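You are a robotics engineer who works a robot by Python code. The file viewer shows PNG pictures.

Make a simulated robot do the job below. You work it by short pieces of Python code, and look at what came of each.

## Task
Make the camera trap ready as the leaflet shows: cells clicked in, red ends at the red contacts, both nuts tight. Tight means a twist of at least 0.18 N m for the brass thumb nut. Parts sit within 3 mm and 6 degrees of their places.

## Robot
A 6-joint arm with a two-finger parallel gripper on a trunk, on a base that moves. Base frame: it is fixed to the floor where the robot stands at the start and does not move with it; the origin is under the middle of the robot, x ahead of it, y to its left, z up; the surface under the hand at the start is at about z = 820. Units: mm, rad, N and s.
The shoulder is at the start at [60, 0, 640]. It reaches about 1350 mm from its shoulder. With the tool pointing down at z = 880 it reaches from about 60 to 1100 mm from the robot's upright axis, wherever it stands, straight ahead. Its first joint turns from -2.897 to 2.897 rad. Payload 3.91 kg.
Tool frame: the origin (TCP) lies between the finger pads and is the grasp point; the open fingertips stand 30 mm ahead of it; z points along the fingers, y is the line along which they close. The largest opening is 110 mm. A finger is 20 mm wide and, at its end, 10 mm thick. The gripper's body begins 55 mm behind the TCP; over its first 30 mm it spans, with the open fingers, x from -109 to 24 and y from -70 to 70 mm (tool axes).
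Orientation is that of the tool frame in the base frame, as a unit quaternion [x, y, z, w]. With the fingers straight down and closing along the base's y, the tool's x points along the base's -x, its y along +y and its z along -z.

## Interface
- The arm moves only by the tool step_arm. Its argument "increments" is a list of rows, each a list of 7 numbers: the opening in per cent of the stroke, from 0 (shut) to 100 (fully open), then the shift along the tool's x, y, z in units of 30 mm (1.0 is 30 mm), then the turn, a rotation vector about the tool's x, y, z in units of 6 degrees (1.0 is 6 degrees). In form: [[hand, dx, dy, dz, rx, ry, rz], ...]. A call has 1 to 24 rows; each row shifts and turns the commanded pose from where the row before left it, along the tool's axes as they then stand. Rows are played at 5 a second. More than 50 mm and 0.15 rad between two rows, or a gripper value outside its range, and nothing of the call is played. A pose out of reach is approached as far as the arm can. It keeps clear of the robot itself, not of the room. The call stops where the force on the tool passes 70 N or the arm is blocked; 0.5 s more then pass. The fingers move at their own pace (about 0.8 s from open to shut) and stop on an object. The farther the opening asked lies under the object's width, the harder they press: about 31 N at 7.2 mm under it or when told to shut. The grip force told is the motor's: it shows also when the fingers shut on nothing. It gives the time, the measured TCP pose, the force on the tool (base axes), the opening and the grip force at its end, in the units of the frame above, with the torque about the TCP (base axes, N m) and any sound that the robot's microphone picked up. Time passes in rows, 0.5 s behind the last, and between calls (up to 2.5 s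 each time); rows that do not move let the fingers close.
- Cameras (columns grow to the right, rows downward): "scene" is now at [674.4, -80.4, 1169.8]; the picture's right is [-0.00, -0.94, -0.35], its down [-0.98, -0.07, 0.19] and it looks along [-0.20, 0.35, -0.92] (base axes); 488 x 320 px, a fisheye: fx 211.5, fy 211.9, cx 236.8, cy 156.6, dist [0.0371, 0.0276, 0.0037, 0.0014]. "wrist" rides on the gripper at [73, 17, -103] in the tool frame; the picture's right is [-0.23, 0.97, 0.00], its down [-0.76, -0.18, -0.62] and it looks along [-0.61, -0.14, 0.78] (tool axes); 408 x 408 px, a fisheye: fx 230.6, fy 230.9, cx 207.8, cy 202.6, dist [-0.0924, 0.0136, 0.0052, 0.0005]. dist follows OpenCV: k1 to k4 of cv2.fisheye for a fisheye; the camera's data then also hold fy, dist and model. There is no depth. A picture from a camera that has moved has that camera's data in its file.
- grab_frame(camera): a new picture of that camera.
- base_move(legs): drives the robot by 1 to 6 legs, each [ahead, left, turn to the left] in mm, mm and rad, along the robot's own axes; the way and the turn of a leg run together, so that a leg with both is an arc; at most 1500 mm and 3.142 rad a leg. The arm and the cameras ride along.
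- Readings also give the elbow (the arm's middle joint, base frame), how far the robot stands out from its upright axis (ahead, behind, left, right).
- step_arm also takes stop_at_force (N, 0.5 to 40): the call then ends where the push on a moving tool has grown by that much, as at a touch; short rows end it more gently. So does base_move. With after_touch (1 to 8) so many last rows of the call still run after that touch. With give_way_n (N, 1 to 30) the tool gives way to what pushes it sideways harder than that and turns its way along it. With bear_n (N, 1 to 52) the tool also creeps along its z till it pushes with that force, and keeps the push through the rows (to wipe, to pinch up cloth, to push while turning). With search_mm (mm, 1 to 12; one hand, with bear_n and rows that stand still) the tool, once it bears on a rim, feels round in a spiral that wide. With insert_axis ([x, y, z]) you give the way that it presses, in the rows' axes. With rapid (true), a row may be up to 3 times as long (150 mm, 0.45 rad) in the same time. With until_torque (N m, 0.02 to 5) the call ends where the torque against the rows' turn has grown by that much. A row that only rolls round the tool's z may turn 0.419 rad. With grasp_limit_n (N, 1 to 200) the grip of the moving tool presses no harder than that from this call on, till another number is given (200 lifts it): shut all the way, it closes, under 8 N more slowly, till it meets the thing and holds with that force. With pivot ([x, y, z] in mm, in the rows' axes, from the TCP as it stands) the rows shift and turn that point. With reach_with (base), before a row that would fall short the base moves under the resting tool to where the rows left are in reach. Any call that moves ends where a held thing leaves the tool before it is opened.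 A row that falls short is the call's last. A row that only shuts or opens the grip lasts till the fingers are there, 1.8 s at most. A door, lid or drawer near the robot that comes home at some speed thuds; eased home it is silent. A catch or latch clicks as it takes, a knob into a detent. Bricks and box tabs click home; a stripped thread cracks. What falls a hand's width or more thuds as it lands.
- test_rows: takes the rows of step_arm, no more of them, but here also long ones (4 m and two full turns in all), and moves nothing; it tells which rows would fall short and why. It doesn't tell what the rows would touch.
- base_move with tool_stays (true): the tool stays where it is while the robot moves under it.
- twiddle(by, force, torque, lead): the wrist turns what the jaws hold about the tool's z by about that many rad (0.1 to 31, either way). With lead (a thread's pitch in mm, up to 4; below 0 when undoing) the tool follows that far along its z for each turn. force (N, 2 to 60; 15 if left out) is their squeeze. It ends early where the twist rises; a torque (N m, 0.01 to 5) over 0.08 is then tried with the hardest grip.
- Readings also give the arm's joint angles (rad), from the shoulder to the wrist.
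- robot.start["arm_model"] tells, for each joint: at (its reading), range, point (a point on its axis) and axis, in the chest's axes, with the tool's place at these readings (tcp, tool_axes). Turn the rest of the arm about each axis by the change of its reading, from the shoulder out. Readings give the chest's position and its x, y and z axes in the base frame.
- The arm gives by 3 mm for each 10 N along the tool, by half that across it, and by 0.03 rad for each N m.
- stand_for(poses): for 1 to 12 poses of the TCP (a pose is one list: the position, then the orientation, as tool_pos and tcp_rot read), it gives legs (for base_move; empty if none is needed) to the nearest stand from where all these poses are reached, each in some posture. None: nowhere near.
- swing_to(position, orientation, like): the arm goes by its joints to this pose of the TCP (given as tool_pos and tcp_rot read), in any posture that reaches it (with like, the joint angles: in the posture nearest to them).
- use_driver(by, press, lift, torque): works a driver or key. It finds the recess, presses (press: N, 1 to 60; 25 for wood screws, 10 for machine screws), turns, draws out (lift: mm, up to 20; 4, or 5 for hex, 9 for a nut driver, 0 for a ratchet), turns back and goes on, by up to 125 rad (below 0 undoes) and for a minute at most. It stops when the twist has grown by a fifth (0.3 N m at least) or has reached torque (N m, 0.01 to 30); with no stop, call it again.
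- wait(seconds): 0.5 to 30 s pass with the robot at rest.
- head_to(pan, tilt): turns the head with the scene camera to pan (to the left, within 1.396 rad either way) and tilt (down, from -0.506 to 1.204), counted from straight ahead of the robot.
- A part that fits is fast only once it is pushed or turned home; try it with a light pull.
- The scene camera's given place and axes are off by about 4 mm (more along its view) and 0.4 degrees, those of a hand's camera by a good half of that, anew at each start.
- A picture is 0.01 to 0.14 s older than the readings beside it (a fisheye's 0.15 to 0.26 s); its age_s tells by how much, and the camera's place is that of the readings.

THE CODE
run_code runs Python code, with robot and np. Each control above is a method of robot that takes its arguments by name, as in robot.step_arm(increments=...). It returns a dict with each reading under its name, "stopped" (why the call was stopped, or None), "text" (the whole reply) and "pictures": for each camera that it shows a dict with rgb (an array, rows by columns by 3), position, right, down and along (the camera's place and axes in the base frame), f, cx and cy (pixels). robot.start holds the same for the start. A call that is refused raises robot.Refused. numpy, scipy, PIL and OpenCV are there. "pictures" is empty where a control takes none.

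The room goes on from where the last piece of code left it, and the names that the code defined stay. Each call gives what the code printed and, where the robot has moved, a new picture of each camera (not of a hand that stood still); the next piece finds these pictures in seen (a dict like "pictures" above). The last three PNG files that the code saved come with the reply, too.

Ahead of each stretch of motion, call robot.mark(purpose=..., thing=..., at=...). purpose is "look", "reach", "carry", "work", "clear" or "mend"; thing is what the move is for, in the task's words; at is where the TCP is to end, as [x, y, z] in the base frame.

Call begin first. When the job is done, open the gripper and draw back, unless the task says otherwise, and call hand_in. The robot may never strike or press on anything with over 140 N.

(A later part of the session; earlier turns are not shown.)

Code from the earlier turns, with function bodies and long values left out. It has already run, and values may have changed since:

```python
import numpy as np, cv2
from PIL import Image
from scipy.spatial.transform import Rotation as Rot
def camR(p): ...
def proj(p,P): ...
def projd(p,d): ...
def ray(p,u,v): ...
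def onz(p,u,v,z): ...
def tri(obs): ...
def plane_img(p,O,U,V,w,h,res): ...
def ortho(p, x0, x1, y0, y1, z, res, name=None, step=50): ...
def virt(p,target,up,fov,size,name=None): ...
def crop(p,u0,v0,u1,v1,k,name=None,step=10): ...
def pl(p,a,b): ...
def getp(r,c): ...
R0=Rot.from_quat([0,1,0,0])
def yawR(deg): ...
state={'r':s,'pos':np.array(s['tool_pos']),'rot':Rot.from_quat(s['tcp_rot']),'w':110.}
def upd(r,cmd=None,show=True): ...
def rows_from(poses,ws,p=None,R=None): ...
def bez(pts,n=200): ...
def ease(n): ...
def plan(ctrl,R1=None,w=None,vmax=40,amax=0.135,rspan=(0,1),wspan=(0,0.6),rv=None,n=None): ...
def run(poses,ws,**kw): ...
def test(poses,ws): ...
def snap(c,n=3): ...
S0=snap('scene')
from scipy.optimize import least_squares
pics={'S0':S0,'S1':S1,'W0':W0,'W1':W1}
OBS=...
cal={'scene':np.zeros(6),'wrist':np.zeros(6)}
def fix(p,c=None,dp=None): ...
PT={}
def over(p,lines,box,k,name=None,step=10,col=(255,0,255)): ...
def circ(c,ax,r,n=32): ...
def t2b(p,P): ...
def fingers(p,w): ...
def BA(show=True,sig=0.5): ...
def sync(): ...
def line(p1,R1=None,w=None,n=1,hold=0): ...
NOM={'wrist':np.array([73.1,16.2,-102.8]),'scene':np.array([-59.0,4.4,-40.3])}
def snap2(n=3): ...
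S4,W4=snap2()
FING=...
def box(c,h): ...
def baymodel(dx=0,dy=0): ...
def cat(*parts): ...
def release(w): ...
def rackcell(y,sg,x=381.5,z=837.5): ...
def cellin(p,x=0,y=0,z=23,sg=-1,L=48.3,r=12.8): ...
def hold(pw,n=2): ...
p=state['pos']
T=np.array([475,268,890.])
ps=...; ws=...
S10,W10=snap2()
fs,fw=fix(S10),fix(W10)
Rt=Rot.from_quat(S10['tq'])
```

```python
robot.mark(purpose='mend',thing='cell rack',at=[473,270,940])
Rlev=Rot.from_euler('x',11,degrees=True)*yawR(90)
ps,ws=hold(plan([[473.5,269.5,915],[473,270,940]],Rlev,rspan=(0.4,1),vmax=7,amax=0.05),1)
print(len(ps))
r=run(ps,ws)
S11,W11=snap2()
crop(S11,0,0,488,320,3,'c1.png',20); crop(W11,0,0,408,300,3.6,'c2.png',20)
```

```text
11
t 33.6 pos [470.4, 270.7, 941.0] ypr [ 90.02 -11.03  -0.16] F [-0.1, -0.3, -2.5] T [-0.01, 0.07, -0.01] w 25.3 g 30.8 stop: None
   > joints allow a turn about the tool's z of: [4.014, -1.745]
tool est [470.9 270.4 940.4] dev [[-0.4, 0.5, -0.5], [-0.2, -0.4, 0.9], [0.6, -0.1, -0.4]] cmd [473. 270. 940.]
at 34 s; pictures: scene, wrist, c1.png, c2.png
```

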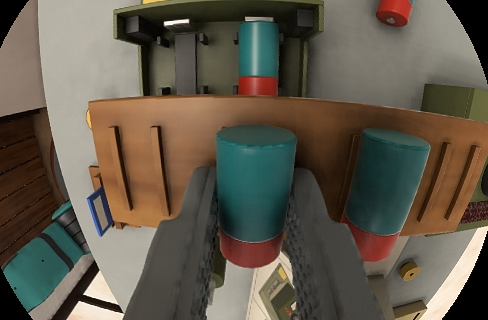

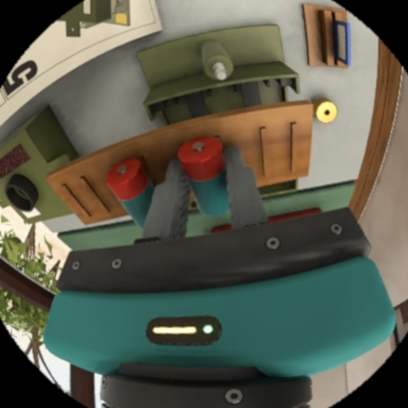

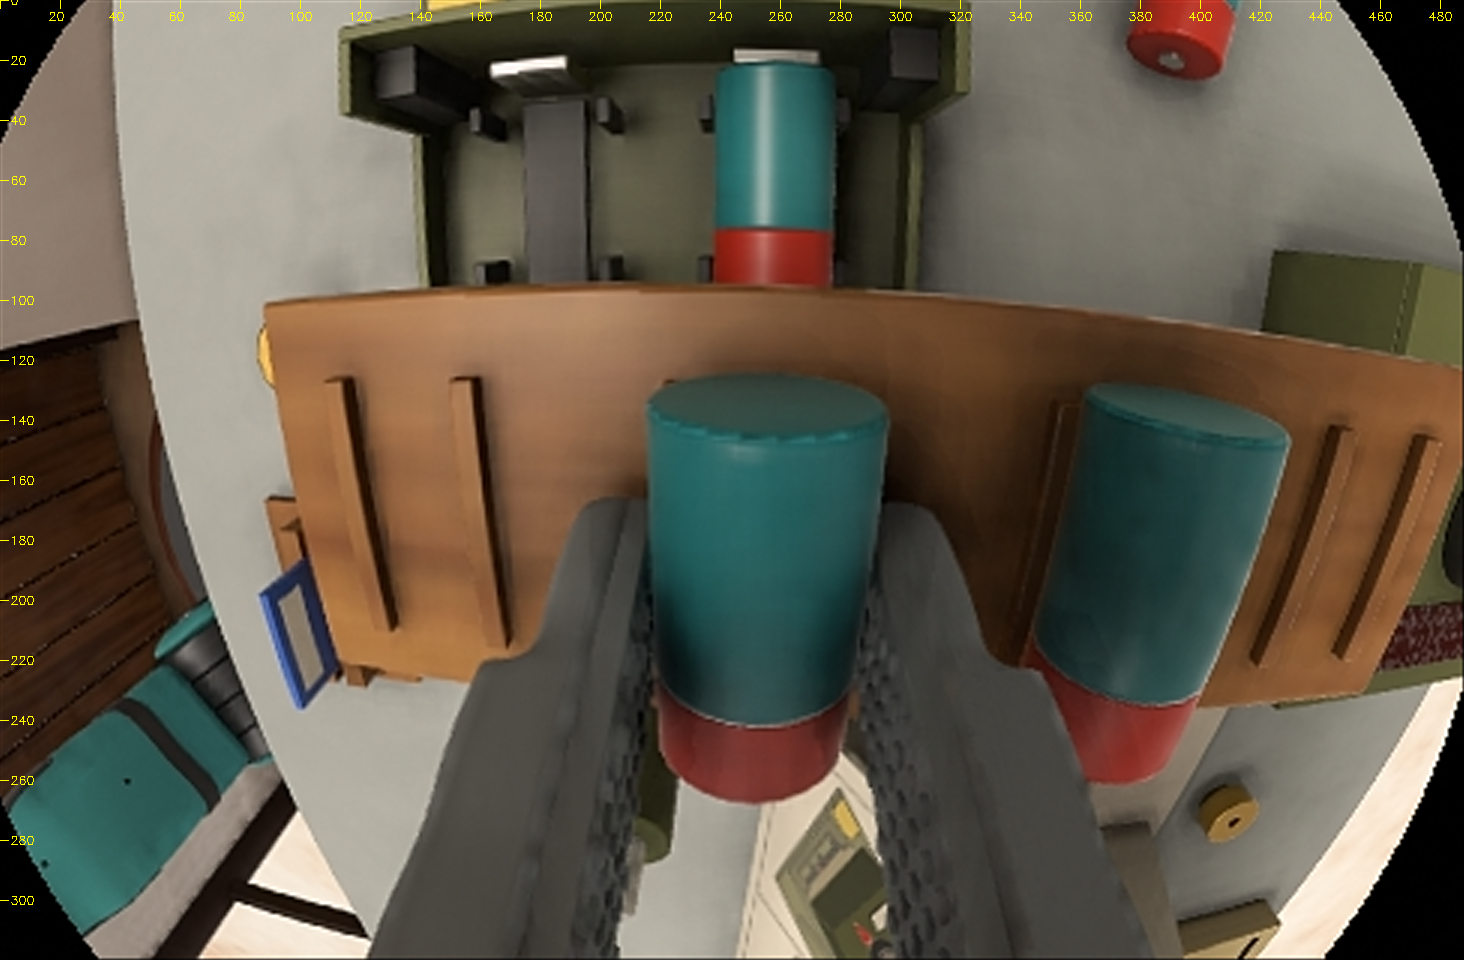

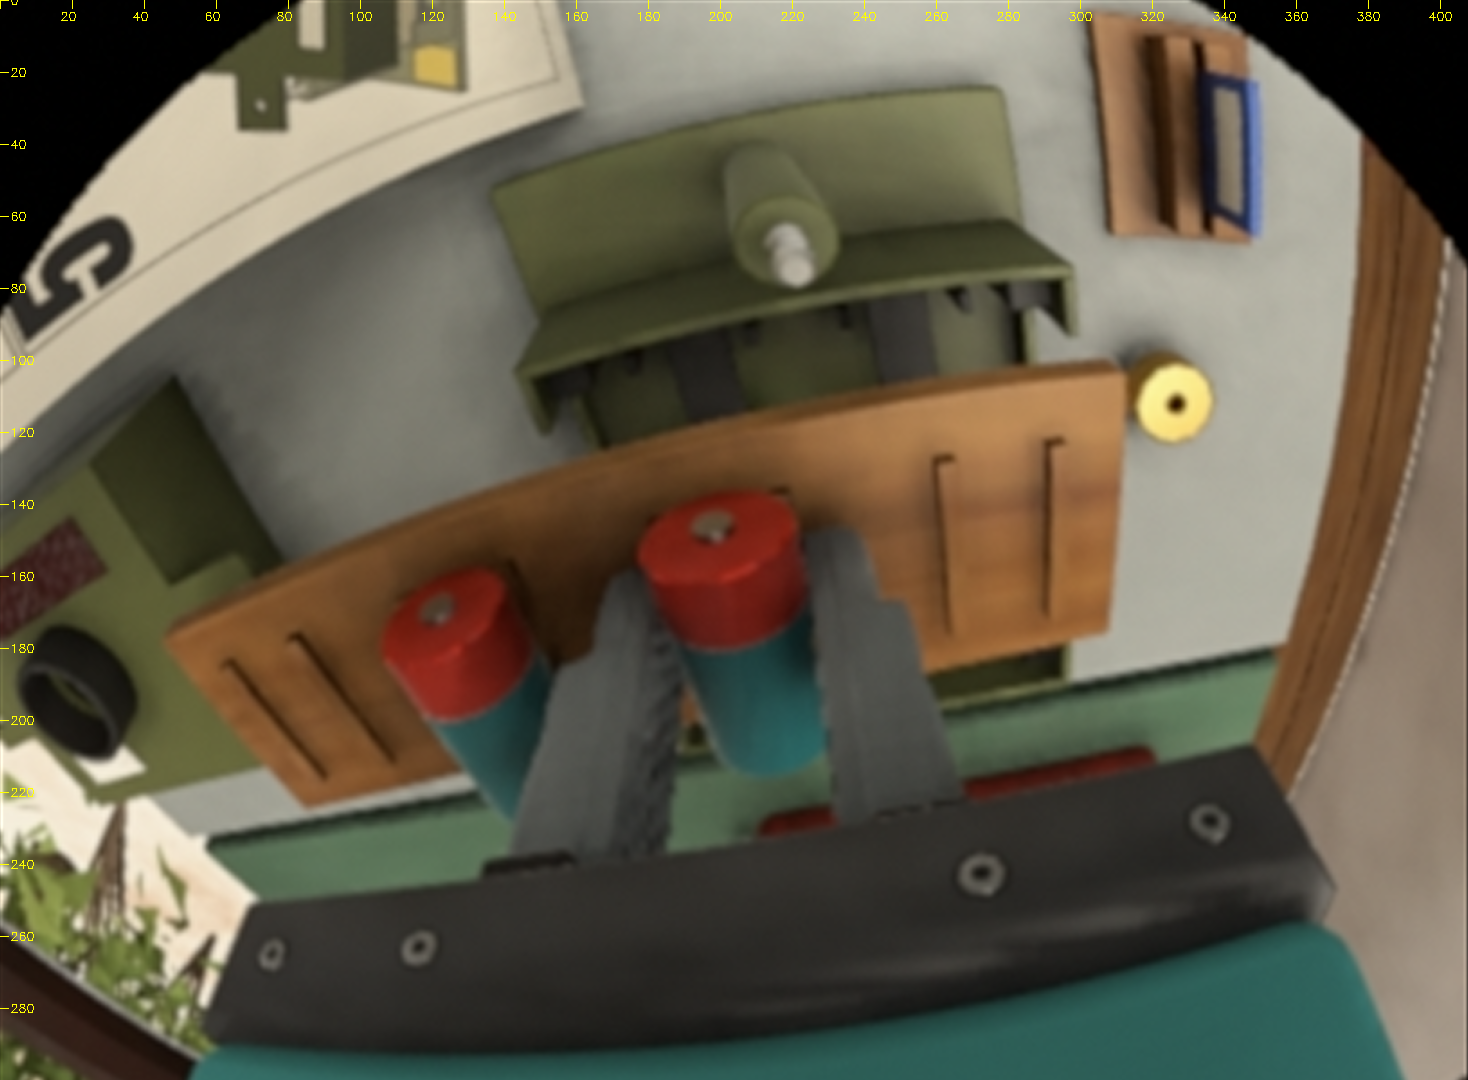

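```python
def boxpts(x0,x1,y0,y1,z0,z1,d=10):
    g=[np.linspace(a,b,max(2,int(np.ceil((b-a)/d))+1)) for a,b in ((x0,x1),(y0,y1),(z0,z1))]
    P=np.stack(np.meshgrid(*g,indexing='ij'),-1).reshape(-1,3)
    m=np.zeros(len(P),bool)
    for i,(a,b) in enumerate(((x0,x1),(y0,y1),(z0,z1))): m|=(np.abs(P[:,i]-a)<1e-6)|(np.abs(P[:,i]-b)<1e-6)
    return P[m]
def handpts(w):
    return {'fing':np.vstack([boxpts(-10,10,w/2,w/2+10,8,30,5),boxpts(-10,10,-w/2-10,-w/2,8,30,5),boxpts(-10,10,w/2,w/2+18,-55,8),boxpts(-10,10,-w/2-18,-w/2,-55,8)]),
    'body':np.vstack([boxpts(-109,24,-70,70,-85,-55),boxpts(-130,40,-75,75,-170,-85)]),'head':boxpts(-100,-40,-30,35,-60,-35),'wcam':boxpts(30,105,-15,48,-140,-80)}
def sdbox(P,c,h):
    q=np.abs(P-c)-h; return np.linalg.norm(np.maximum(q,0),axis=1)+np.minimum(q.max(1),0)
LEAF={'x':(459,486),'y':(-245,184)}
def sdleaf(P):
    x0=np.interp(P[:,1],[-245,184],LEAF['x'])
    d=np.stack([-( (P[:,0]-x0)*0.866-(P[:,2]-821)*0.5), P[:,1]-184, -250-P[:,1], P[:,2]-1086, ((P[:,0]-x0-197)*0.985+(P[:,2]-821)*0.17)],1)
    return np.linalg.norm(np.maximum(d,0),axis=1)+np.minimum(d.max(1),0)
OBST={'leaf':sdleaf,
'stud1':lambda P:np.minimum(sdbox(P,[448.3,211.5,872],[3,3,51]),sdbox(P,[448.3,211.5,864],[9,9,44])),
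'stud2':lambda P:np.minimum(sdbox(P,[448,386.6,872],[3,3,51]),sdbox(P,[448,386.6,864],[9,9,44])),
'wall-':lambda P:sdbox(P,[448.3,236,846],[59.5,1.5,25.5]),'wall+':lambda P:sdbox(P,[448.3,362,846],[59.5,1.5,25.5]),
'card':lambda P:sdbox(P,[331.5,208.7,840],[2,22,19]),
'cover':lambda P:sdbox(P,[706,272,862],[100,70,42]),
'table':lambda P:P[:,2]-820}
def clear(poses,ws,held=None,skip=(),top=8):
    p0,Ra=state['pos'],state['rot']; best={}
    for i,((p,R),w) in enumerate(zip(poses,ws)):
        parts=handpts(max(w,0))
        if held is not None: parts['held']=held
        rv=(R*Ra.inv()).as_rotvec()
        for t in (0.33,0.66,1):
            q=p0+(p-p0)*t; Q=Rot.from_rotvec(rv*t)*Ra
            for a,Pt in parts.items():
                P=Q.apply(Pt)+q
                for b,f in OBST.items():
                    if b in skip: continue
                    d=f(P).min()
                    if (a,b) not in best or d<best[(a,b)][0]: best[(a,b)]=(d,i)
        p0,Ra=p,R
    print('clearance:',', '.join('%s/%s %.0f@%d'%(*k,*v) for k,v in sorted(best.items(),key=lambda kv:kv[1][0])[:top]))
nt=np.array([0.21,-0.047,1]); nt/=np.linalg.norm(nt)
Q=Rot.align_vectors([[0,0,1]],[nt])[0]
Rset=yawR(0)*Q; print((Rset*R0.inv()).as_euler('ZYX',degrees=True).round(1), ((yawR(90)*Q)*state['rot'].inv()).as_rotvec().round(3))
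rackpts=Q.inv().apply(boxpts(-43,24,-131,80,10,40))
ps,ws=plan([[470,275,1010],[340,310,1000],[350,200,1010],[365,20,1010],[371,-46.4,940],[372,-46.4,872]],Rset,rspan=(0.2,0.72),vmax=30,amax=0.11)
print(len(ps),np.array([p for p,_ in ps]).round(0).tolist()); clear(ps,[25]*len(ps),rackpts); test(ps,ws)
```

```text
[ -0.3 -11.8   2.7] [0.015 0.046 0.004]
35 [[473.0, 270.0, 943.0], [472.0, 271.0, 948.0], [470.0, 272.0, 955.0], [466.0, 273.0, 962.0], [459.0, 274.0, 970.0], [450.0, 275.0, 977.0], [439.0, 274.0, 984.0], [425.0, 271.0, 990.0], [411.0, 264.0, 995.0], [399.0, 253.0, 998.0], [389.0, 239.0, 1000.0], [381.0, 224.0, 1000.0], [375.0, 208.0, 1000.0], [371.0, 192.0, 1000.0], [368.0, 175.0, 999.0], [366.0, 158.0, 997.0], [364.0, 141.0, 995.0], [364.0, 124.0, 992.0], [363.0, 107.0, 989.0], [363.0, 91.0, 986.0], [363.0, 74.0, 981.0], [364.0, 58.0, 976.0], [365.0, 42.0, 971.0], [366.0, 26.0, 964.0], [367.0, 11.0, 956.0], [368.0, -3.0, 947.0], [369.0, -16.0, 936.0], [370.0, -26.0, 925.0], [370.0, -34.0, 915.0], [371.0, -40.0, 904.0], [371.0, -43.0, 895.0], [372.0, -45.0, 887.0], [372.0, -46.0, 880.0], [372.0, -46.0, 875.0], [372.0, -46.0, 872.0]]
clearance: held/cover 3@0, held/table 12@34, fing/table 20@34, held/stud1 25@0, held/wall- 28@0, fing/stud1 45@0, held/leaf 46@10, fing/wall- 48@0
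every row is in reach
at 34 s; pictures: scene, wrist
```

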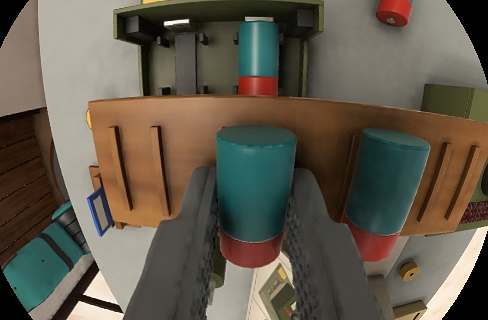

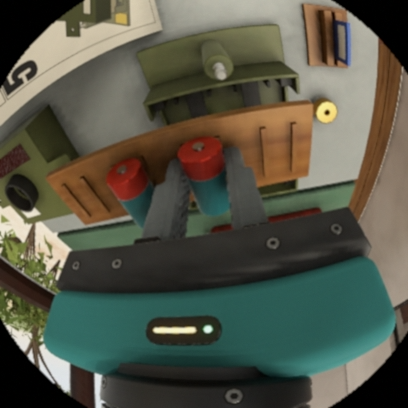

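```python
robot.mark(purpose='mend',thing='cell rack',at=[372,-46.4,860])
ps,ws=plan([[470,275,1010],[340,310,1000],[350,200,1010],[365,20,1010],[371,-46.4,940],[372,-46.4,874]],Rset,rspan=(0.18,0.78),n=24)
clear(ps,[25]*len(ps),rackpts)
r=run(ps,ws)
ps,ws=line([372,-46.4,855],n=8)
r=run(ps,ws,stop_at_force=4)
S12,W12=snap2()
crop(S12,0,0,488,320,3,'c1.png',20); crop(W12,0,0,408,300,3.6,'c2.png',20)
```

```text
clearance: held/cover 3@0, held/table 14@23, fing/table 22@23, held/stud1 25@0, held/wall- 28@0, held/leaf 45@6, fing/stud1 45@0, fing/wall- 48@0
t 38.8 pos [370.5, -48.7, 874.1] ypr [ -0.41 -11.94   2.81] F [0.4, 0.2, -0.9] T [0.04, 0.06, 0.0] w 25.3 g 30.5 stop: None
   > joints allow a turn about the tool's z of: [3.142, -2.618]
t 41.0 pos [369.2, -46.4, 860.7] ypr [ -0.41 -12.28   2.69] F [-0.6, 0.6, -0.8] T [-0.01, -0.03, -0.04] w 25.3 g 31.0 stop: stopped in row 8: the force on the tool changed by as much as was asked; the commanded pose now lies on the row's line, as far along as the tool got
   > joints allow a turn about the tool's z of: [3.142, -2.618]
   > stopped in row 8: the force on the tool changed by as much as was asked; the commanded pose now lies on the row's line, as far along as the tool got
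tool est [370.1 -46.8 860.2] dev [[0.8, 0.4, -0.7], [0.2, 0.0, 1.0], [-1.0, -0.5, -0.3]] cmd [369.2 -46.4 860.7]
at 41 s; pictures: scene, wrist, c1.png, c2.png
```

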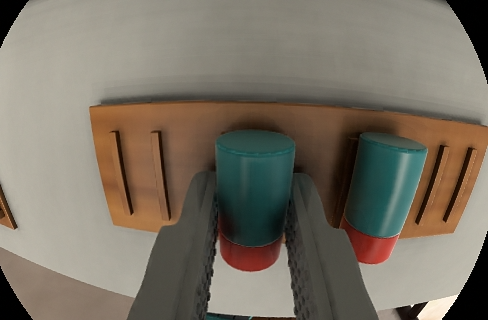

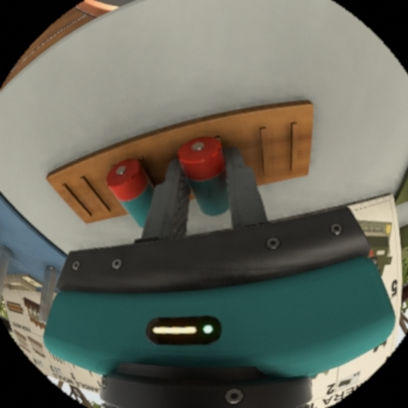

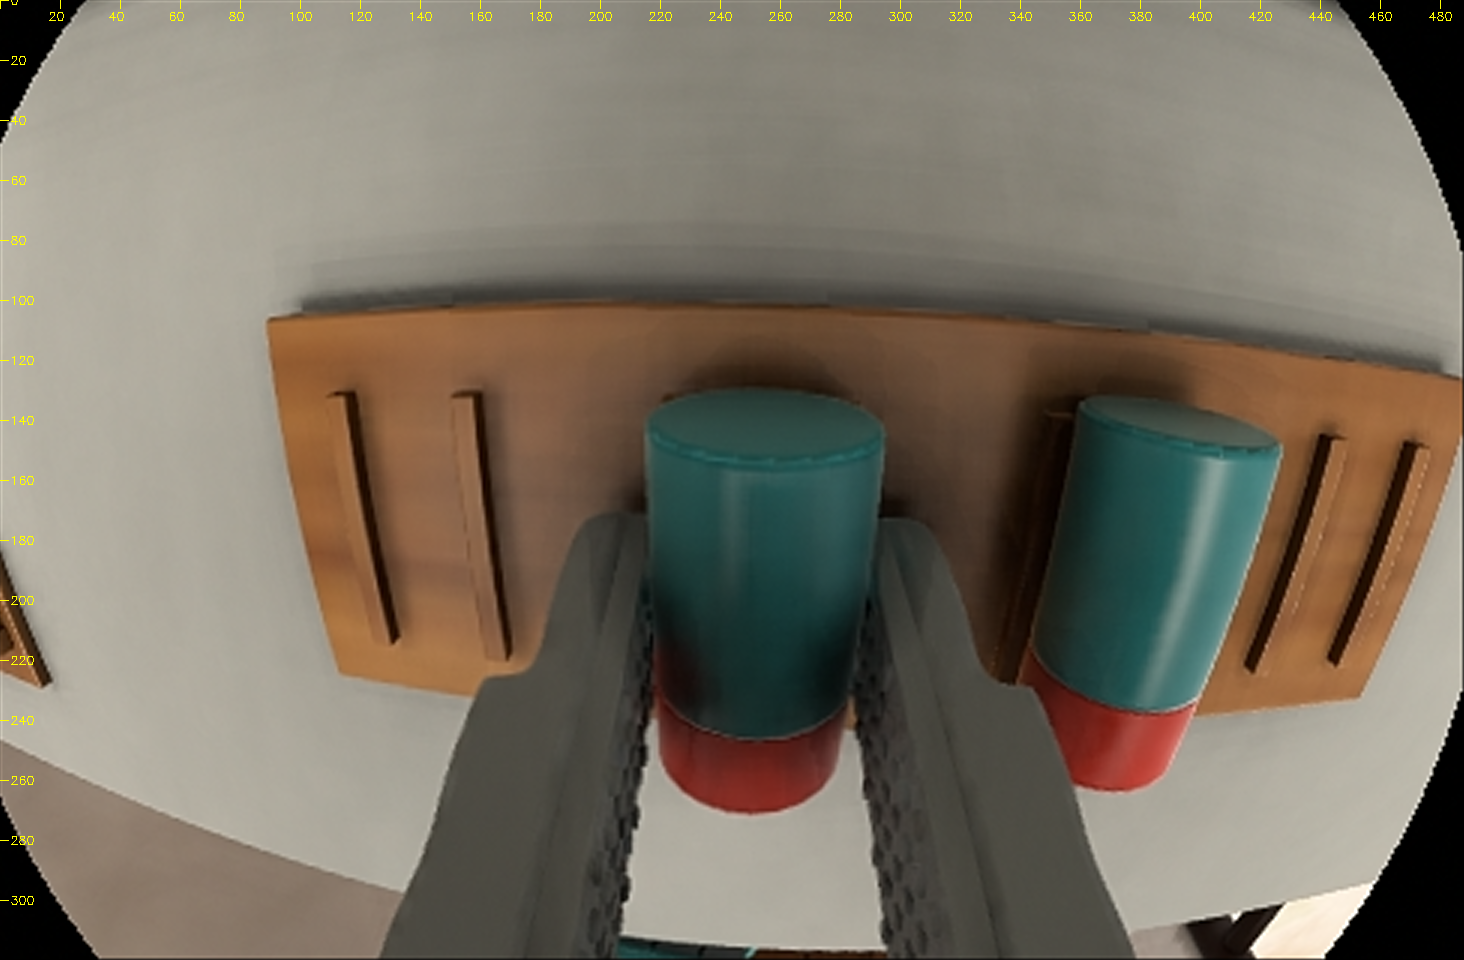

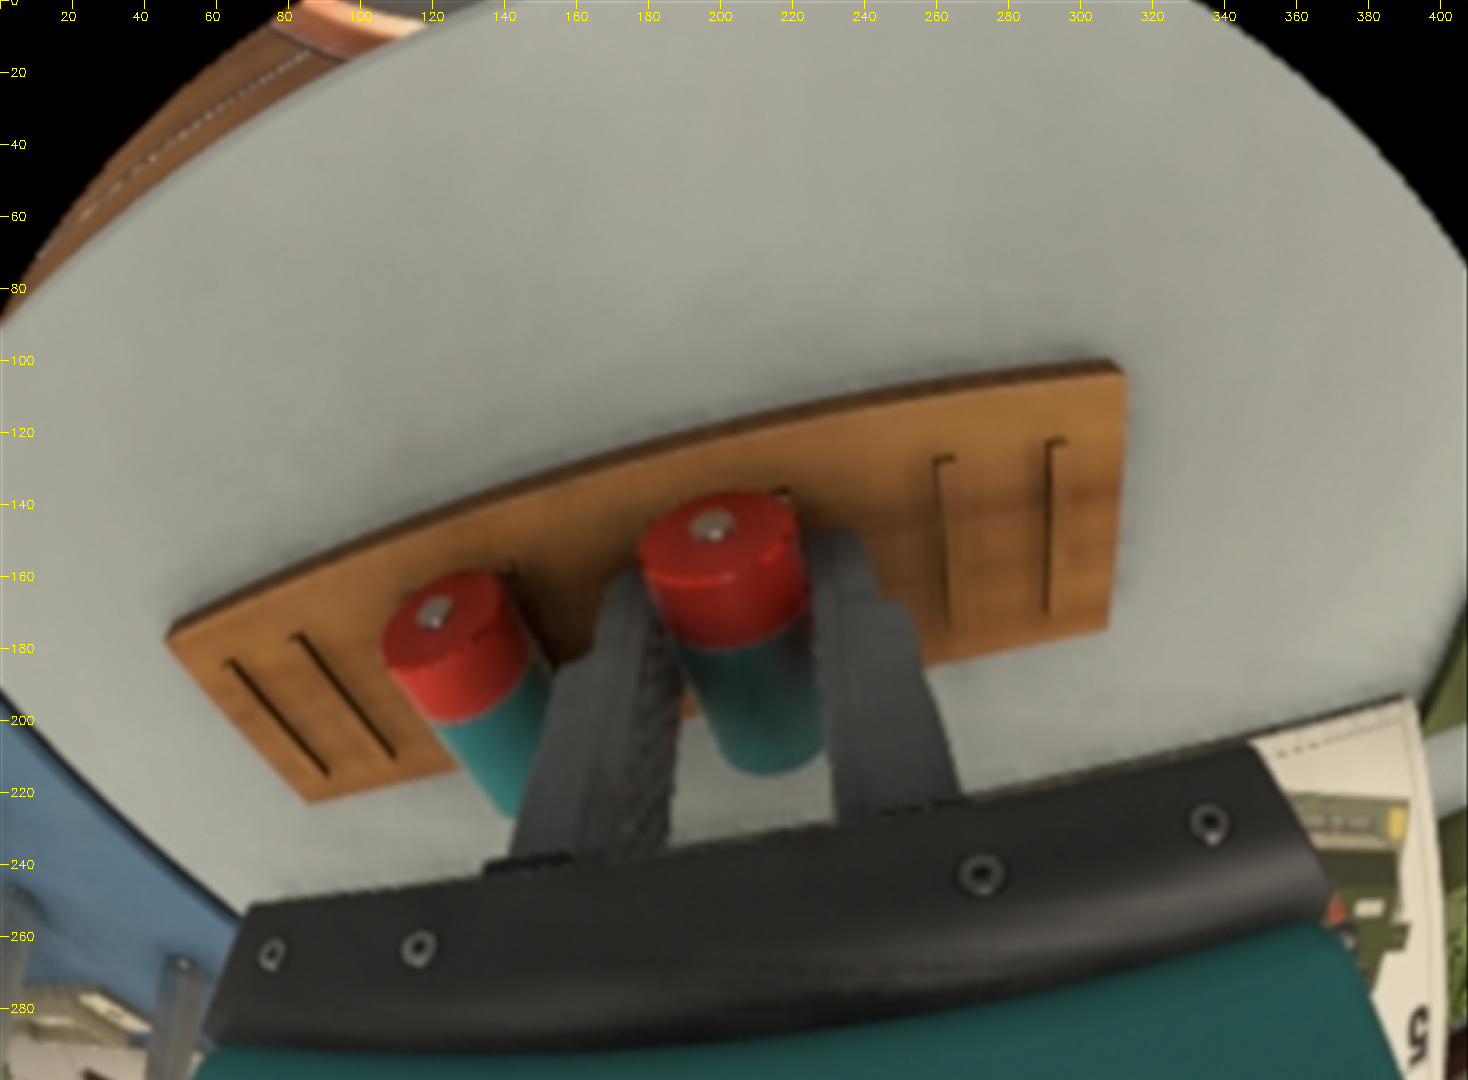

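```python
c2=t2b(S12,[-1.5,0,21]); print(c2)
robot.mark(purpose='mend',thing='second cell',at=[c2[0],c2[1],865])
release(40)
ps,ws=hold(plan([[c2[0],c2[1],865.3]],yawR(0),amax=0.08),1)
r=run(ps,ws)
S13,W13=snap2()
def show_inhand(S,W,x,y,z,sg,name='c1.png'):
    w=state['r']['gripper_width']
    a=over(S,fingers(S,w)+cellin(S,x,y,z,sg),(170,110,350,280),5)
    b=over(W,fingers(W,w)+cellin(W,x,y,z,sg),(150,115,270,236.5),7)
    Image.fromarray(np.hstack([a[:850],b[:850]])).save(name)
show_inhand(S13,W13,0,0,26,1)
```

```text
[376.06136545 -45.87573936 839.98218387]
t 41.5 pos [369.7, -46.3, 861.0] ypr [ -0.41 -12.28   2.69] F [0.0, 0.9, -0.3] T [-0.01, 0.02, 0.01] w 40.3 g 0.0 stop: None
   > mean force: [0.02, 0.02, -0.13]
   > joints allow a turn about the tool's z of: [3.142, -2.618]
t 42.8 pos [377.1, -45.5, 865.2] ypr [-0.11  0.11  0.11] F [-0.4, 0.2, 0.2] T [0.0, 0.0, -0.01] w 40.3 g 0.1 stop: None
   > joints allow a turn about the tool's z of: [3.142, -2.793]
tool est [377.2 -45.3 864.8] dev [[0.1, -0.2, -0.4], [-0.3, 0.1, 0.8], [0.2, 0.1, -0.3]] cmd [376.1 -45.9 865.3]
at 43 s; pictures: scene, wrist, c1.png
```

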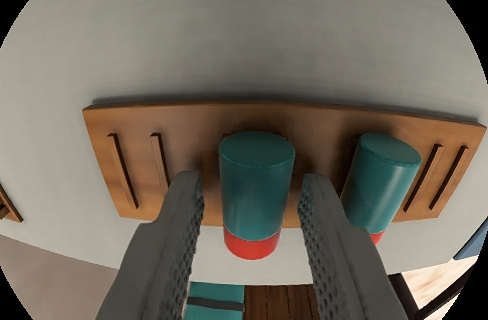

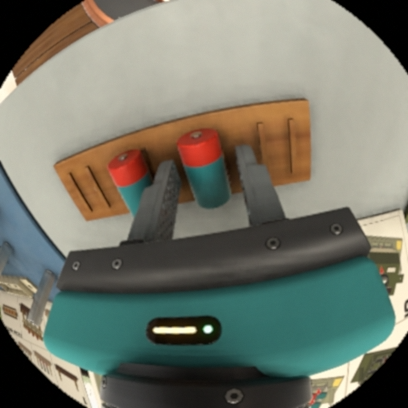

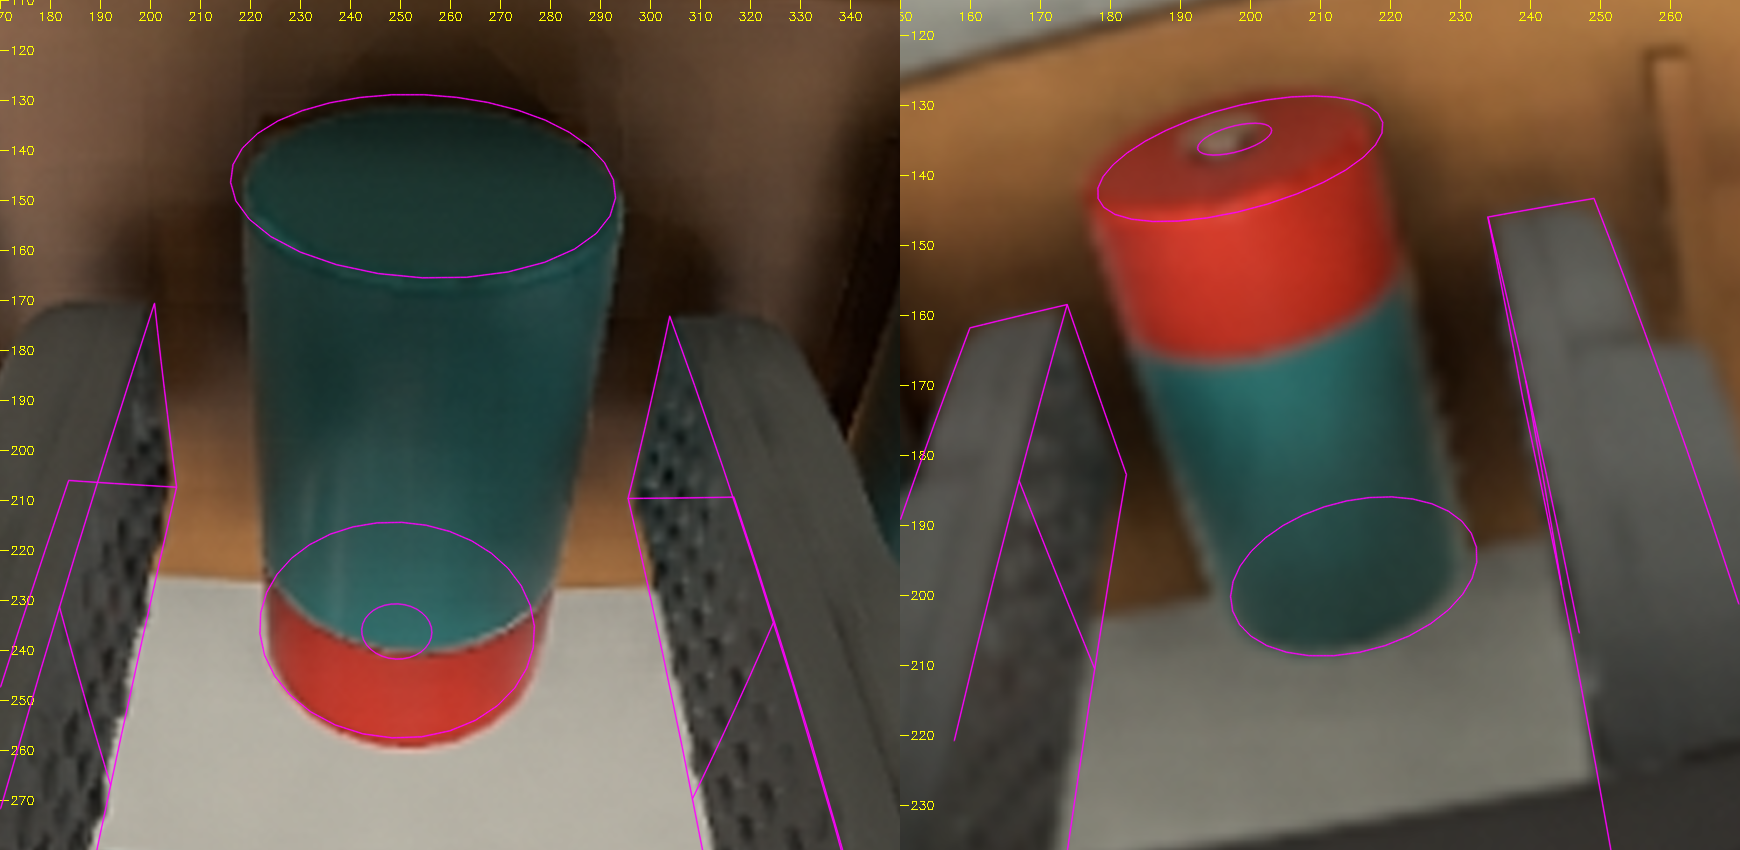

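```python
robot.mark(purpose='reach',thing='second cell',at=[377,-46,865])
r=release(0)
robot.mark(purpose='carry',thing='second cell',at=[377,-44,900])
ps,ws=plan([state['pos']+[0,0,20],state['pos']+[0,2,36]],vmax=16)
r=run(ps,ws)
```

```text
t 43.4 pos [376.9, -45.4, 865.1] ypr [-0.23  0.23  0.11] F [-0.6, 0.3, 0.2] T [-0.05, 0.02, -0.01] w 24.6 g 31.0 stop: None
   > mean force: [0.18, 0.06, 0.06]
   > joints allow a turn about the tool's z of: [3.142, -2.793]
t 44.6 pos [378.5, -44.9, 901.4] ypr [-0.23  0.23  0.11] F [0.2, -0.4, -0.6] T [0.01, -0.01, -0.03] w 24.6 g 31.7 stop: None
   > joints allow a turn about the tool's z of: [3.142, -2.793]
at 45 s; pictures: scene, wrist
```

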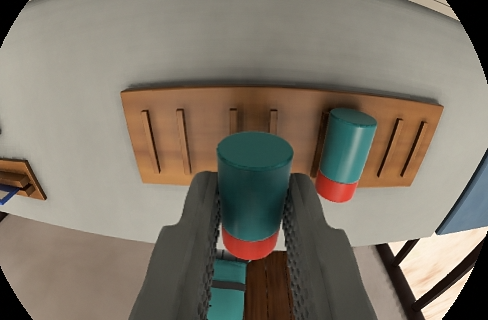

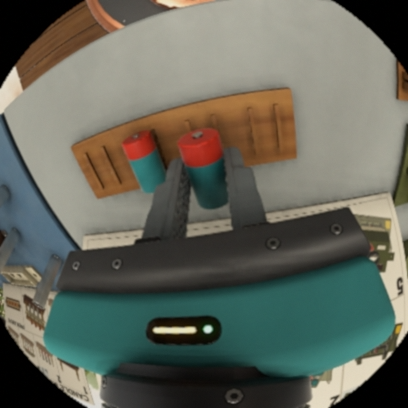

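```python
S14,W14=snap2()
rows_=[]
for p in (S4,S12,S11,S13):
    rows_.append(np.hstack([crop(p,125,160,225,240,4.5),crop(p,285,160,385,240,4.5)]))
Image.fromarray(np.vstack([np.hstack(rows_[:2]),np.hstack(rows_[2:])])).save('c1.png')
crop(S11,100,0,430,110,5,'c2.png')
crop(W11,130,0,360,130,7,'c3.png')
```

```text
tool est [378.7 -44.6 900.2] dev [[0.2, -0.3, -1.2], [-0.2, 0.2, 0.0], [0.1, 0.2, 1.2]] cmd [376.1 -43.9 901.3]
at 45 s; pictures: c1.png, c2.png, c3.png
```

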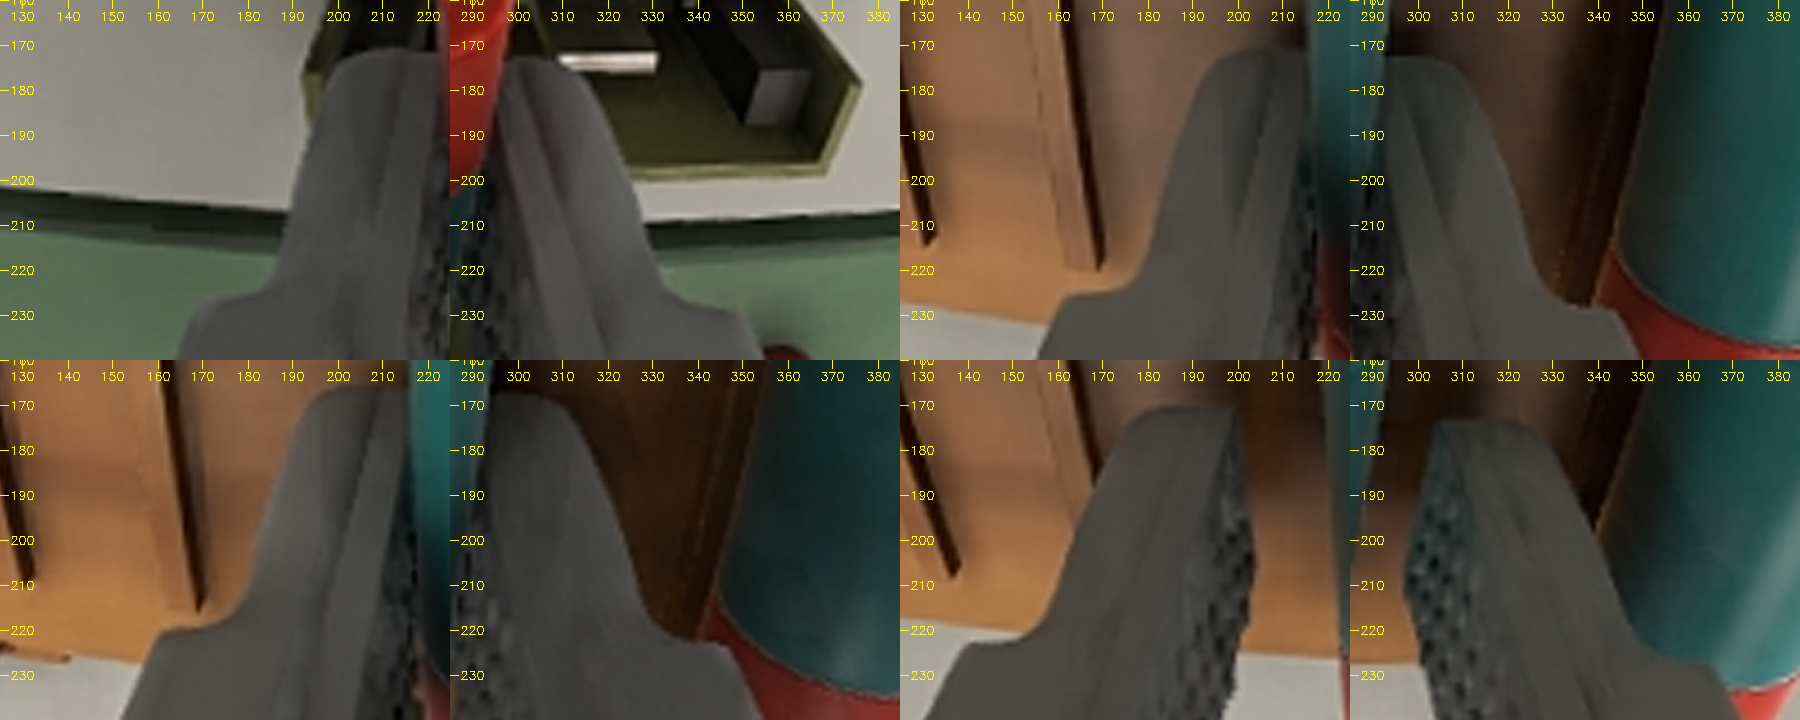

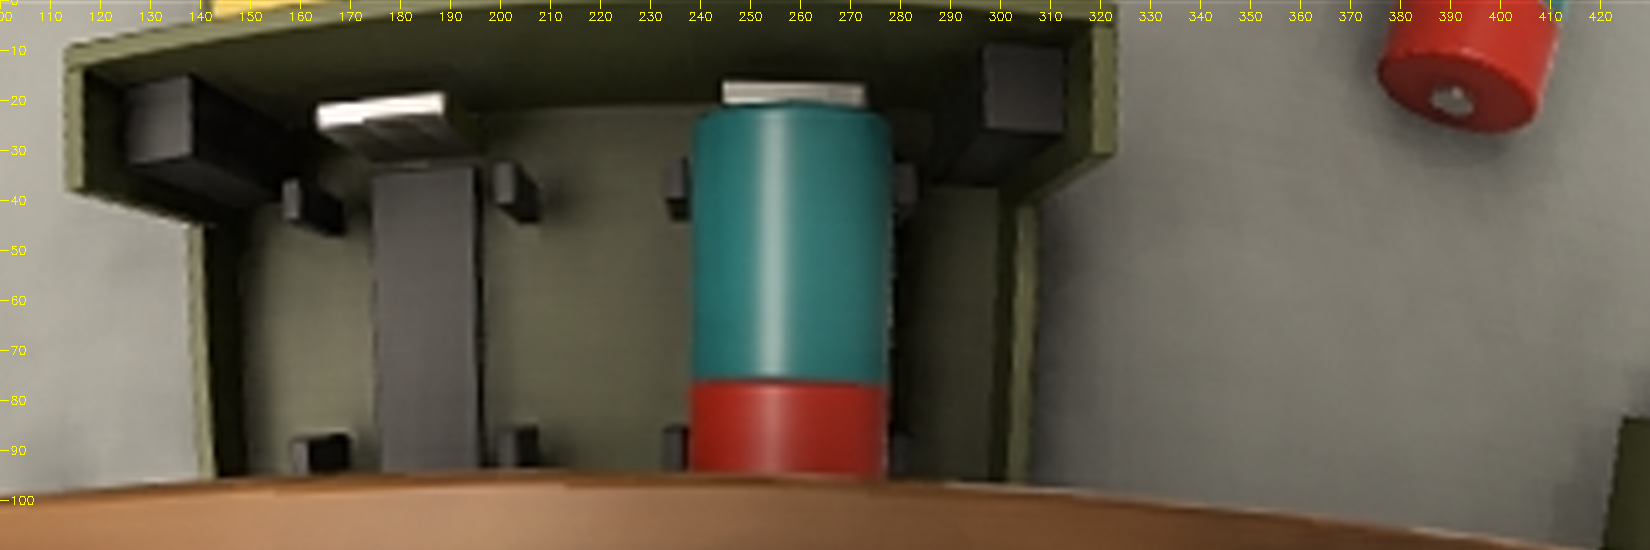

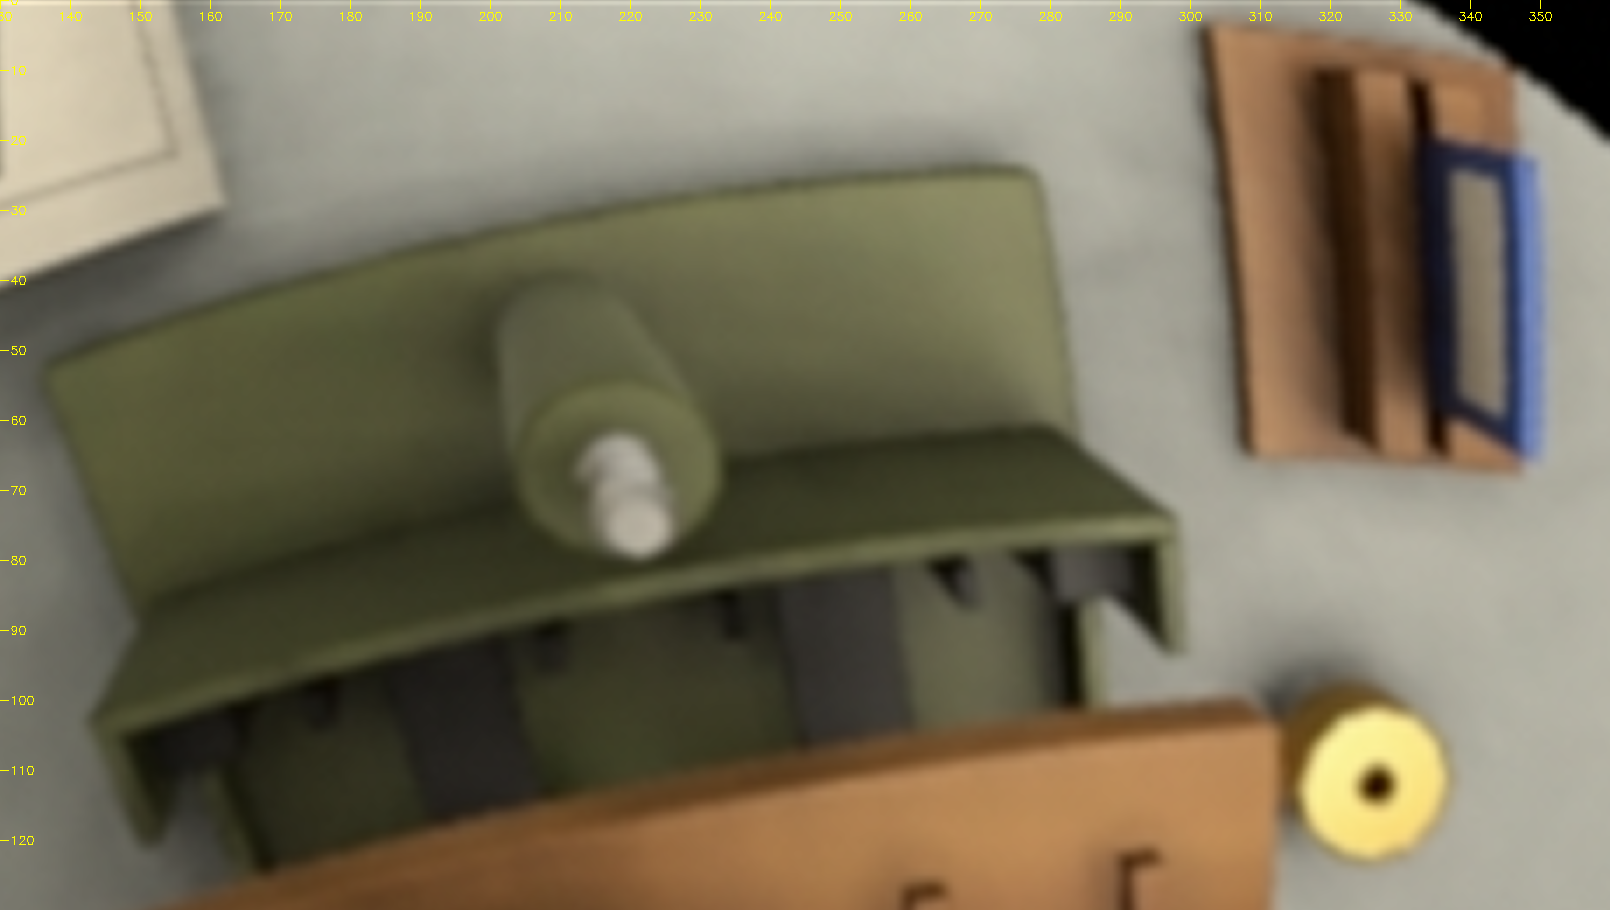

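```python
cal={'scene':np.r_[cal['scene'][:6],np.zeros(6)],'wrist':np.r_[cal['wrist'][:6],np.zeros(6)]}
def fix(p,c=None,D=None):
    c=cal[p['cam']] if c is None else c
    q=dict(p); M=camR(p); q['position']=p['position']+M@c[:3]+c[6:9]+(0 if D is None else D[:3])
    M2=Rot.from_rotvec(c[9:12]+(0 if D is None else D[3:])).as_matrix()@M@Rot.from_rotvec(c[3:6]).as_matrix()
    q['right'],q['down'],q['along']=M2.T; return q
pics.update(S10=S10,W10=W10,S11=S11,W11=W11,S12=S12,S13=S13)
def add(a,d):
    for n,(u,v) in d.items(): OBS.setdefault(n,[]).append((a,u,v))
add('S11',{'wall-+':(113,10),'lip-+':(113,38),'lip++':(323.3,31),'whBfar':(176.3,22.5),'whAfar':(258.8,18.5)})
add('W11',{'stud1tip':(221.3,75),'stud1base':(218.3,66.5),'plate--':(278.3,24.7),'wall--':(298,73.5),'wall+-':(142.5,102),'nut1':(326.6,112),'hold+-':(303,4),'hold++':(308.8,65),'hold-+':(347.5,67.5),'card+':(349,65.5),'card-':(348.3,22.5)})
add('W10',{'nut1':(347.8,144.5),'stud1tip':(228,83.5),'plate--':(295.5,43.3),'wall--':(319,96),'wall+-':(144,127),'hold+-':(319.5,21),'hold++':(328.5,90)})
add('S10',{'nut1':(53.8,113.7)})
STEP=[('S4',24.8,1,170.5,226.5),('S4',24.8,-1,348.3,228.9),('S12',25.3,1,161.2,225.8),('S12',25.3,-1,343.9,228.7),('S11',25.3,1,160.6,220.4),('S11',25.3,-1,345.9,222.9),('S13',40.3,1,138.8,223.1),('S13',40.3,-1,365.4,228)]
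FING+=[('S13',[-10,20.15,30],199,170.8),('S13',[-10,-20.15,30],304.3,173.5)]
# nominal mounts for all pictures with the present head setting
for a in ('S2','S3','W0','W1','W3'):
    p=pics[a]; Rt=Rot.from_quat(p['tq']); tp=(p['tp']+p['position']-Rt.apply(NOM[p['cam']]))/2; p['tp']=tp; p['position']=tp+Rt.apply(NOM[p['cam']])
GROUP=lambda a:{'2':'1'}.get(a[1:],a[1:])
LAG={'3':2.0,'4':1.0}
stepP=np.array([-10,16,8.])
def BA(show=True,sig=0.6):
    global stepP,DD
    names=[n for n in OBS if len(OBS[n])>1]; gs=sorted({GROUP(a) for a in pics}); ng=len(gs)
    X0=np.array([tri([(fix(pics[a]),u,v) for a,u,v in OBS[n]])[0] for n in names])
    sg=np.array([[0.6,0.6,LAG.get(g,0.6),0.0015,0.0015,0.0015] for g in gs]); o0=27+6*ng
    def res(x):
        cs={'scene':x[:12],'wrist':x[12:24]}; sp=x[24:27]; D=x[27:o0].reshape(-1,6); X=x[o0:].reshape(-1,3)
        F={a:fix(p,cs[p['cam']],D[gs.index(GROUP(a))]) for a,p in pics.items()}
        F0={a:fix(pics[a],cs[pics[a]['cam']]) for a in {f[0] for f in FING+STEP}}
        o=[x[:3]/[2.5,2.5,4],x[3:6]/0.005,x[6:9]/2.5,x[9:12]/0.005,x[12:15]/[1.5,1.5,2.5],x[15:18]/0.003,x[18:21]/0.1,x[21:24]/0.0003,(sp-[-10,16,8])/[2,5,5],(D/sg).ravel()]
        for i,n in enumerate(names):
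            for a,u,v in OBS[n]: o.append((proj(F[a],X[i])-[u,v])/sig)
        for a,P,u,v in FING: o.append((proj(F0[a],t2b(pics[a],P))-[u,v])/1.2)
        for a,w,k,u,v in STEP: o.append((proj(F0[a],t2b(pics[a],[sp[0],k*(w/2+sp[1]),sp[2]]))-[u,v])/0.7)
        return np.concatenate(o)
    x0=np.r_[cal['scene'],cal['wrist'],stepP,np.zeros(6*ng),X0.ravel()]
    sol=least_squares(res,x0,loss='soft_l1',f_scale=2,x_scale='jac',max_nfev=25); x=sol.x
    cal['scene'],cal['wrist']=x[:12],x[12:24]; stepP=x[24:27]; X=x[o0:].reshape(-1,3); DD=dict(zip(gs,x[27:o0].reshape(-1,6)))
    sd=np.sqrt(np.diag(np.linalg.inv(sol.jac.T@sol.jac)))
    print('scene',x[:3].round(1),np.degrees(x[3:6]).round(2),'world',x[6:9].round(1),np.degrees(x[9:12]).round(2),'wrist',x[12:15].round(1),np.degrees(x[15:18]).round(2),'step',stepP.round(1))
    print('D',{g:d[:3].round(1).tolist() for g,d in DD.items()})
    print('fing',[tuple((proj(fix(pics[a]),t2b(pics[a],P))-[u,v]).round(1).tolist()) for a,P,u,v in FING])
    print('step',[tuple((proj(fix(pics[a]),t2b(pics[a],[stepP[0],k*(w/2+stepP[1]),stepP[2]]))-[u,v]).round(1).tolist()) for a,w,k,u,v in STEP])
    for i,n in enumerate(names):
        PT[n]=X[i]
        if show is True or (show and n in show): print(n,X[i].round(1),sd[o0+3*i:][:3].round(1),' '.join('%s(%.1f,%.1f)'%(a,*(proj(fix(pics[a],None,DD[GROUP(a)]),X[i])-[u,v])) for a,u,v in OBS[n]))
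BA()
```

```text
scene [0.6 1.8 2.6] [-0.05  0.19  0.09] world [ 1.  -0.9 -2.8] [-0.06  0.03 -0.07] wrist [ 2.1  0.5 -1.3] [-0.11 -0.03 -0.09] step [-11.1  13.3   0.7]
D {'0': [-0.2, -0.1, 0.2], '1': [0.2, -0.1, 0.2], '10': [-0.1, 0.3, -0.1], '11': [0.1, -0.2, -0.7], '12': [-0.0, 0.0, -0.0], '13': [-0.0, -0.0, 0.0], '3': [0.2, 0.2, 1.5], '4': [-0.2, 0.0, 0.5]}
fing [(0.4, -0.7), (-0.6, -0.6), (1.7, 2.0), (-2.1, -0.3), (-1.6, 0.1), (0.4, -0.6), (0.7, 1.1), (-0.2, -1.0), (0.6, 1.5), (0.8, 0.0), (-0.9, -0.5), (2.1, -0.5), (0.0, 0.6), (1.7, 0.7), (-0.5, 0.3)]
step [(-1.1, 0.3), (0.2, 0.5), (0.1, -1.0), (-0.4, -0.4), (0.3, -1.3), (0.0, 0.3), (0.5, 0.7), (0.1, 0.4)]
rack++ [415.7  33.5 824.7] [0.5 0.5 1.3] S1(0.5,0.3) W1(0.0,-0.4) S0(0.5,-0.4) S2(-0.3,-0.8) S3(-0.1,0.1)
rack-+ [349.2  33.7 826.4] [0.6 0.5 1.2] S1(-0.2,0.4) W1(0.2,-0.3) S0(0.2,0.0) S2(-0.2,-0.4) W3(-0.3,0.2)
rack-- [ 349.1 -176.2  824.6] [1.1 1.3 1.8] W1(-0.1,0.0) S0(-0.1,-0.1)
rack+- [ 415.3 -175.5  823.6] [0.9 1.1 1.8] W0(-0.2,-0.2) S0(-0.1,0.1) S2(-0.1,-0.2)
c1nub [407.8   6.9 839.2] [1.1 0.5 2.1] S1(0.4,0.2) S0(0.1,-0.1) S3(-0.2,-0.1)
c2flat [406.3 -45.  837.8] [0.8 1.  1.7] S1(-0.1,0.3) S0(-0.1,-0.1) S3(0.1,-0.1)
c3flat [407.2 -96.8 839.2] [1.  1.2 1.9] S1(-0.0,-0.0) S0(0.0,0.1)
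stud1tip [449.4 211.4 922.8] [0.4 0.5 0.9] S1(0.1,-0.1) W1(0.2,0.2) S0(-0.2,0.2) W11(-0.6,-0.6) W10(0.5,0.4)
stud1base [449.  211.3 907. ] [0.5 0.7 1.1] S1(0.2,-0.5) W1(0.3,0.2) W11(0.3,-0.1)
plate-- [386.  196.7 825.9] [0.6 0.6 1.2] S1(0.4,0.3) W1(0.4,-0.2) S0(-0.4,0.6) W11(-0.2,-0.1) W10(-0.3,0.1)
wall+- [508.6 235.  869.7] [0.7 0.8 1.4] S1(0.2,0.0) W1(-0.1,-0.0) W11(0.6,1.1) W10(-0.4,-0.7)
wall-- [390.  233.9 870.2] [0.6 0.6 1.1] S1(-0.0,0.3) W1(0.4,-0.2) W11(-0.1,-0.0) W10(-0.1,-0.1)
nut1 [342.8 292.7 833.9] [0.6 0.5 0.8] S1(0.7,-0.2) W1(-0.1,0.2) S0(-0.5,0.6) S4(0.1,0.0) W4(-0.1,-0.3) W11(0.1,0.2) W10(0.0,0.0) S10(0.1,0.2)
hold-- [307.4 174.3 821.2] [1.  1.2 1.8] S1(-0.1,0.2) W1(0.0,0.1) S0(0.2,-0.3)
hold+- [355.8 173.2 820.6] [0.6 0.6 1.2] S1(-0.2,0.2) W1(0.2,-0.3) W11(-0.3,-0.3) W10(0.0,0.1)
hold++ [357.9 241.4 821.4] [0.6 0.6 1. ] S1(0.5,-0.2) W1(0.0,0.1) S0(-0.1,-0.3) W4(-0.9,0.4) W11(-0.2,-0.2) W10(-0.0,0.3)
redA [475.1 301.8 853. ] [0.5 0.7 1.3] S1(0.2,-0.1) W1(0.1,0.2) S4(0.1,0.0)
redB [423.1 301.8 852.6] [0.6 0.6 0.9] S1(0.0,0.0) W1(-0.2,0.2) S4(1.1,0.1) W4(2.1,-0.8)
card+ [333.  229.2 858.9] [0.8 0.9 1.2] S1(0.2,0.3) W1(-0.2,0.2) W11(-0.1,0.2)
card- [332.2 186.6 859. ] [0.7 0.7 1.1] S1(-0.0,0.3) W1(0.1,-0.0) W11(-0.2,-0.0)
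prB1 [409.6 310.8 846.5] [0.8 0.6 1.3] S4(-0.5,-0.0) W4(-0.7,0.4)
prB2 [409.6 346.5 846.4] [1.  0.7 1.2] S4(-1.1,-0.1) W4(-1.4,0.5)
whBfar [423.9 355.5 852.9] [0.6 0.6 1. ] S4(-0.0,-0.3) W4(0.2,0.0) S1(-0.1,-0.4) S11(-0.4,-0.3)
whBmid [423.2 295.9 852.5] [0.7 0.6 1.1] S4(1.2,-0.0) W4(3.6,-0.9) S1(-0.1,-0.1)
whAfar [474.8 355.8 853.4] [0.5 0.6 1.1] W4(0.2,-0.2) S1(-0.3,-0.0) S11(-0.2,0.2)
whAmid [475.1 296.1 852. ] [0.5 0.6 1.5] S4(0.1,0.0) S1(0.0,-0.1)
wall-+ [390.6 363.1 871.6] [0.8 0.6 1. ] S4(-0.3,-0.1) W4(0.1,0.1) S11(-0.3,-0.1)
lip-+ [390.5 346.4 871. ] [0.8 0.6 1. ] S4(0.1,-0.1) W4(-0.3,0.3) S11(0.3,-0.2)
lip++ [508.2 346.1 872.2] [0.5 0.5 0.9] S4(-0.6,0.2) W4(-0.4,-0.1) S11(-0.2,0.2)
wall++ [508.7 363.4 872.3] [0.6 0.7 1.2] W4(0.1,-0.0) S1(0.0,0.2)
stud2tip [449.1 386.3 924.2] [0.5 0.6 0.8] S4(0.4,0.1) W4(0.4,-0.2)
stud2base [449.3 386.4 908.2] [0.5 0.7 0.8] S4(-0.0,-0.0) W4(-0.0,0.0)
hold-+ [309.6 242.3 822.6] [1.3 0.6 1.4] S4(-0.3,0.1) W4(-0.6,0.6) W11(-0.2,-0.0)
at 45 s; pictures: none, as the robot has not moved
```

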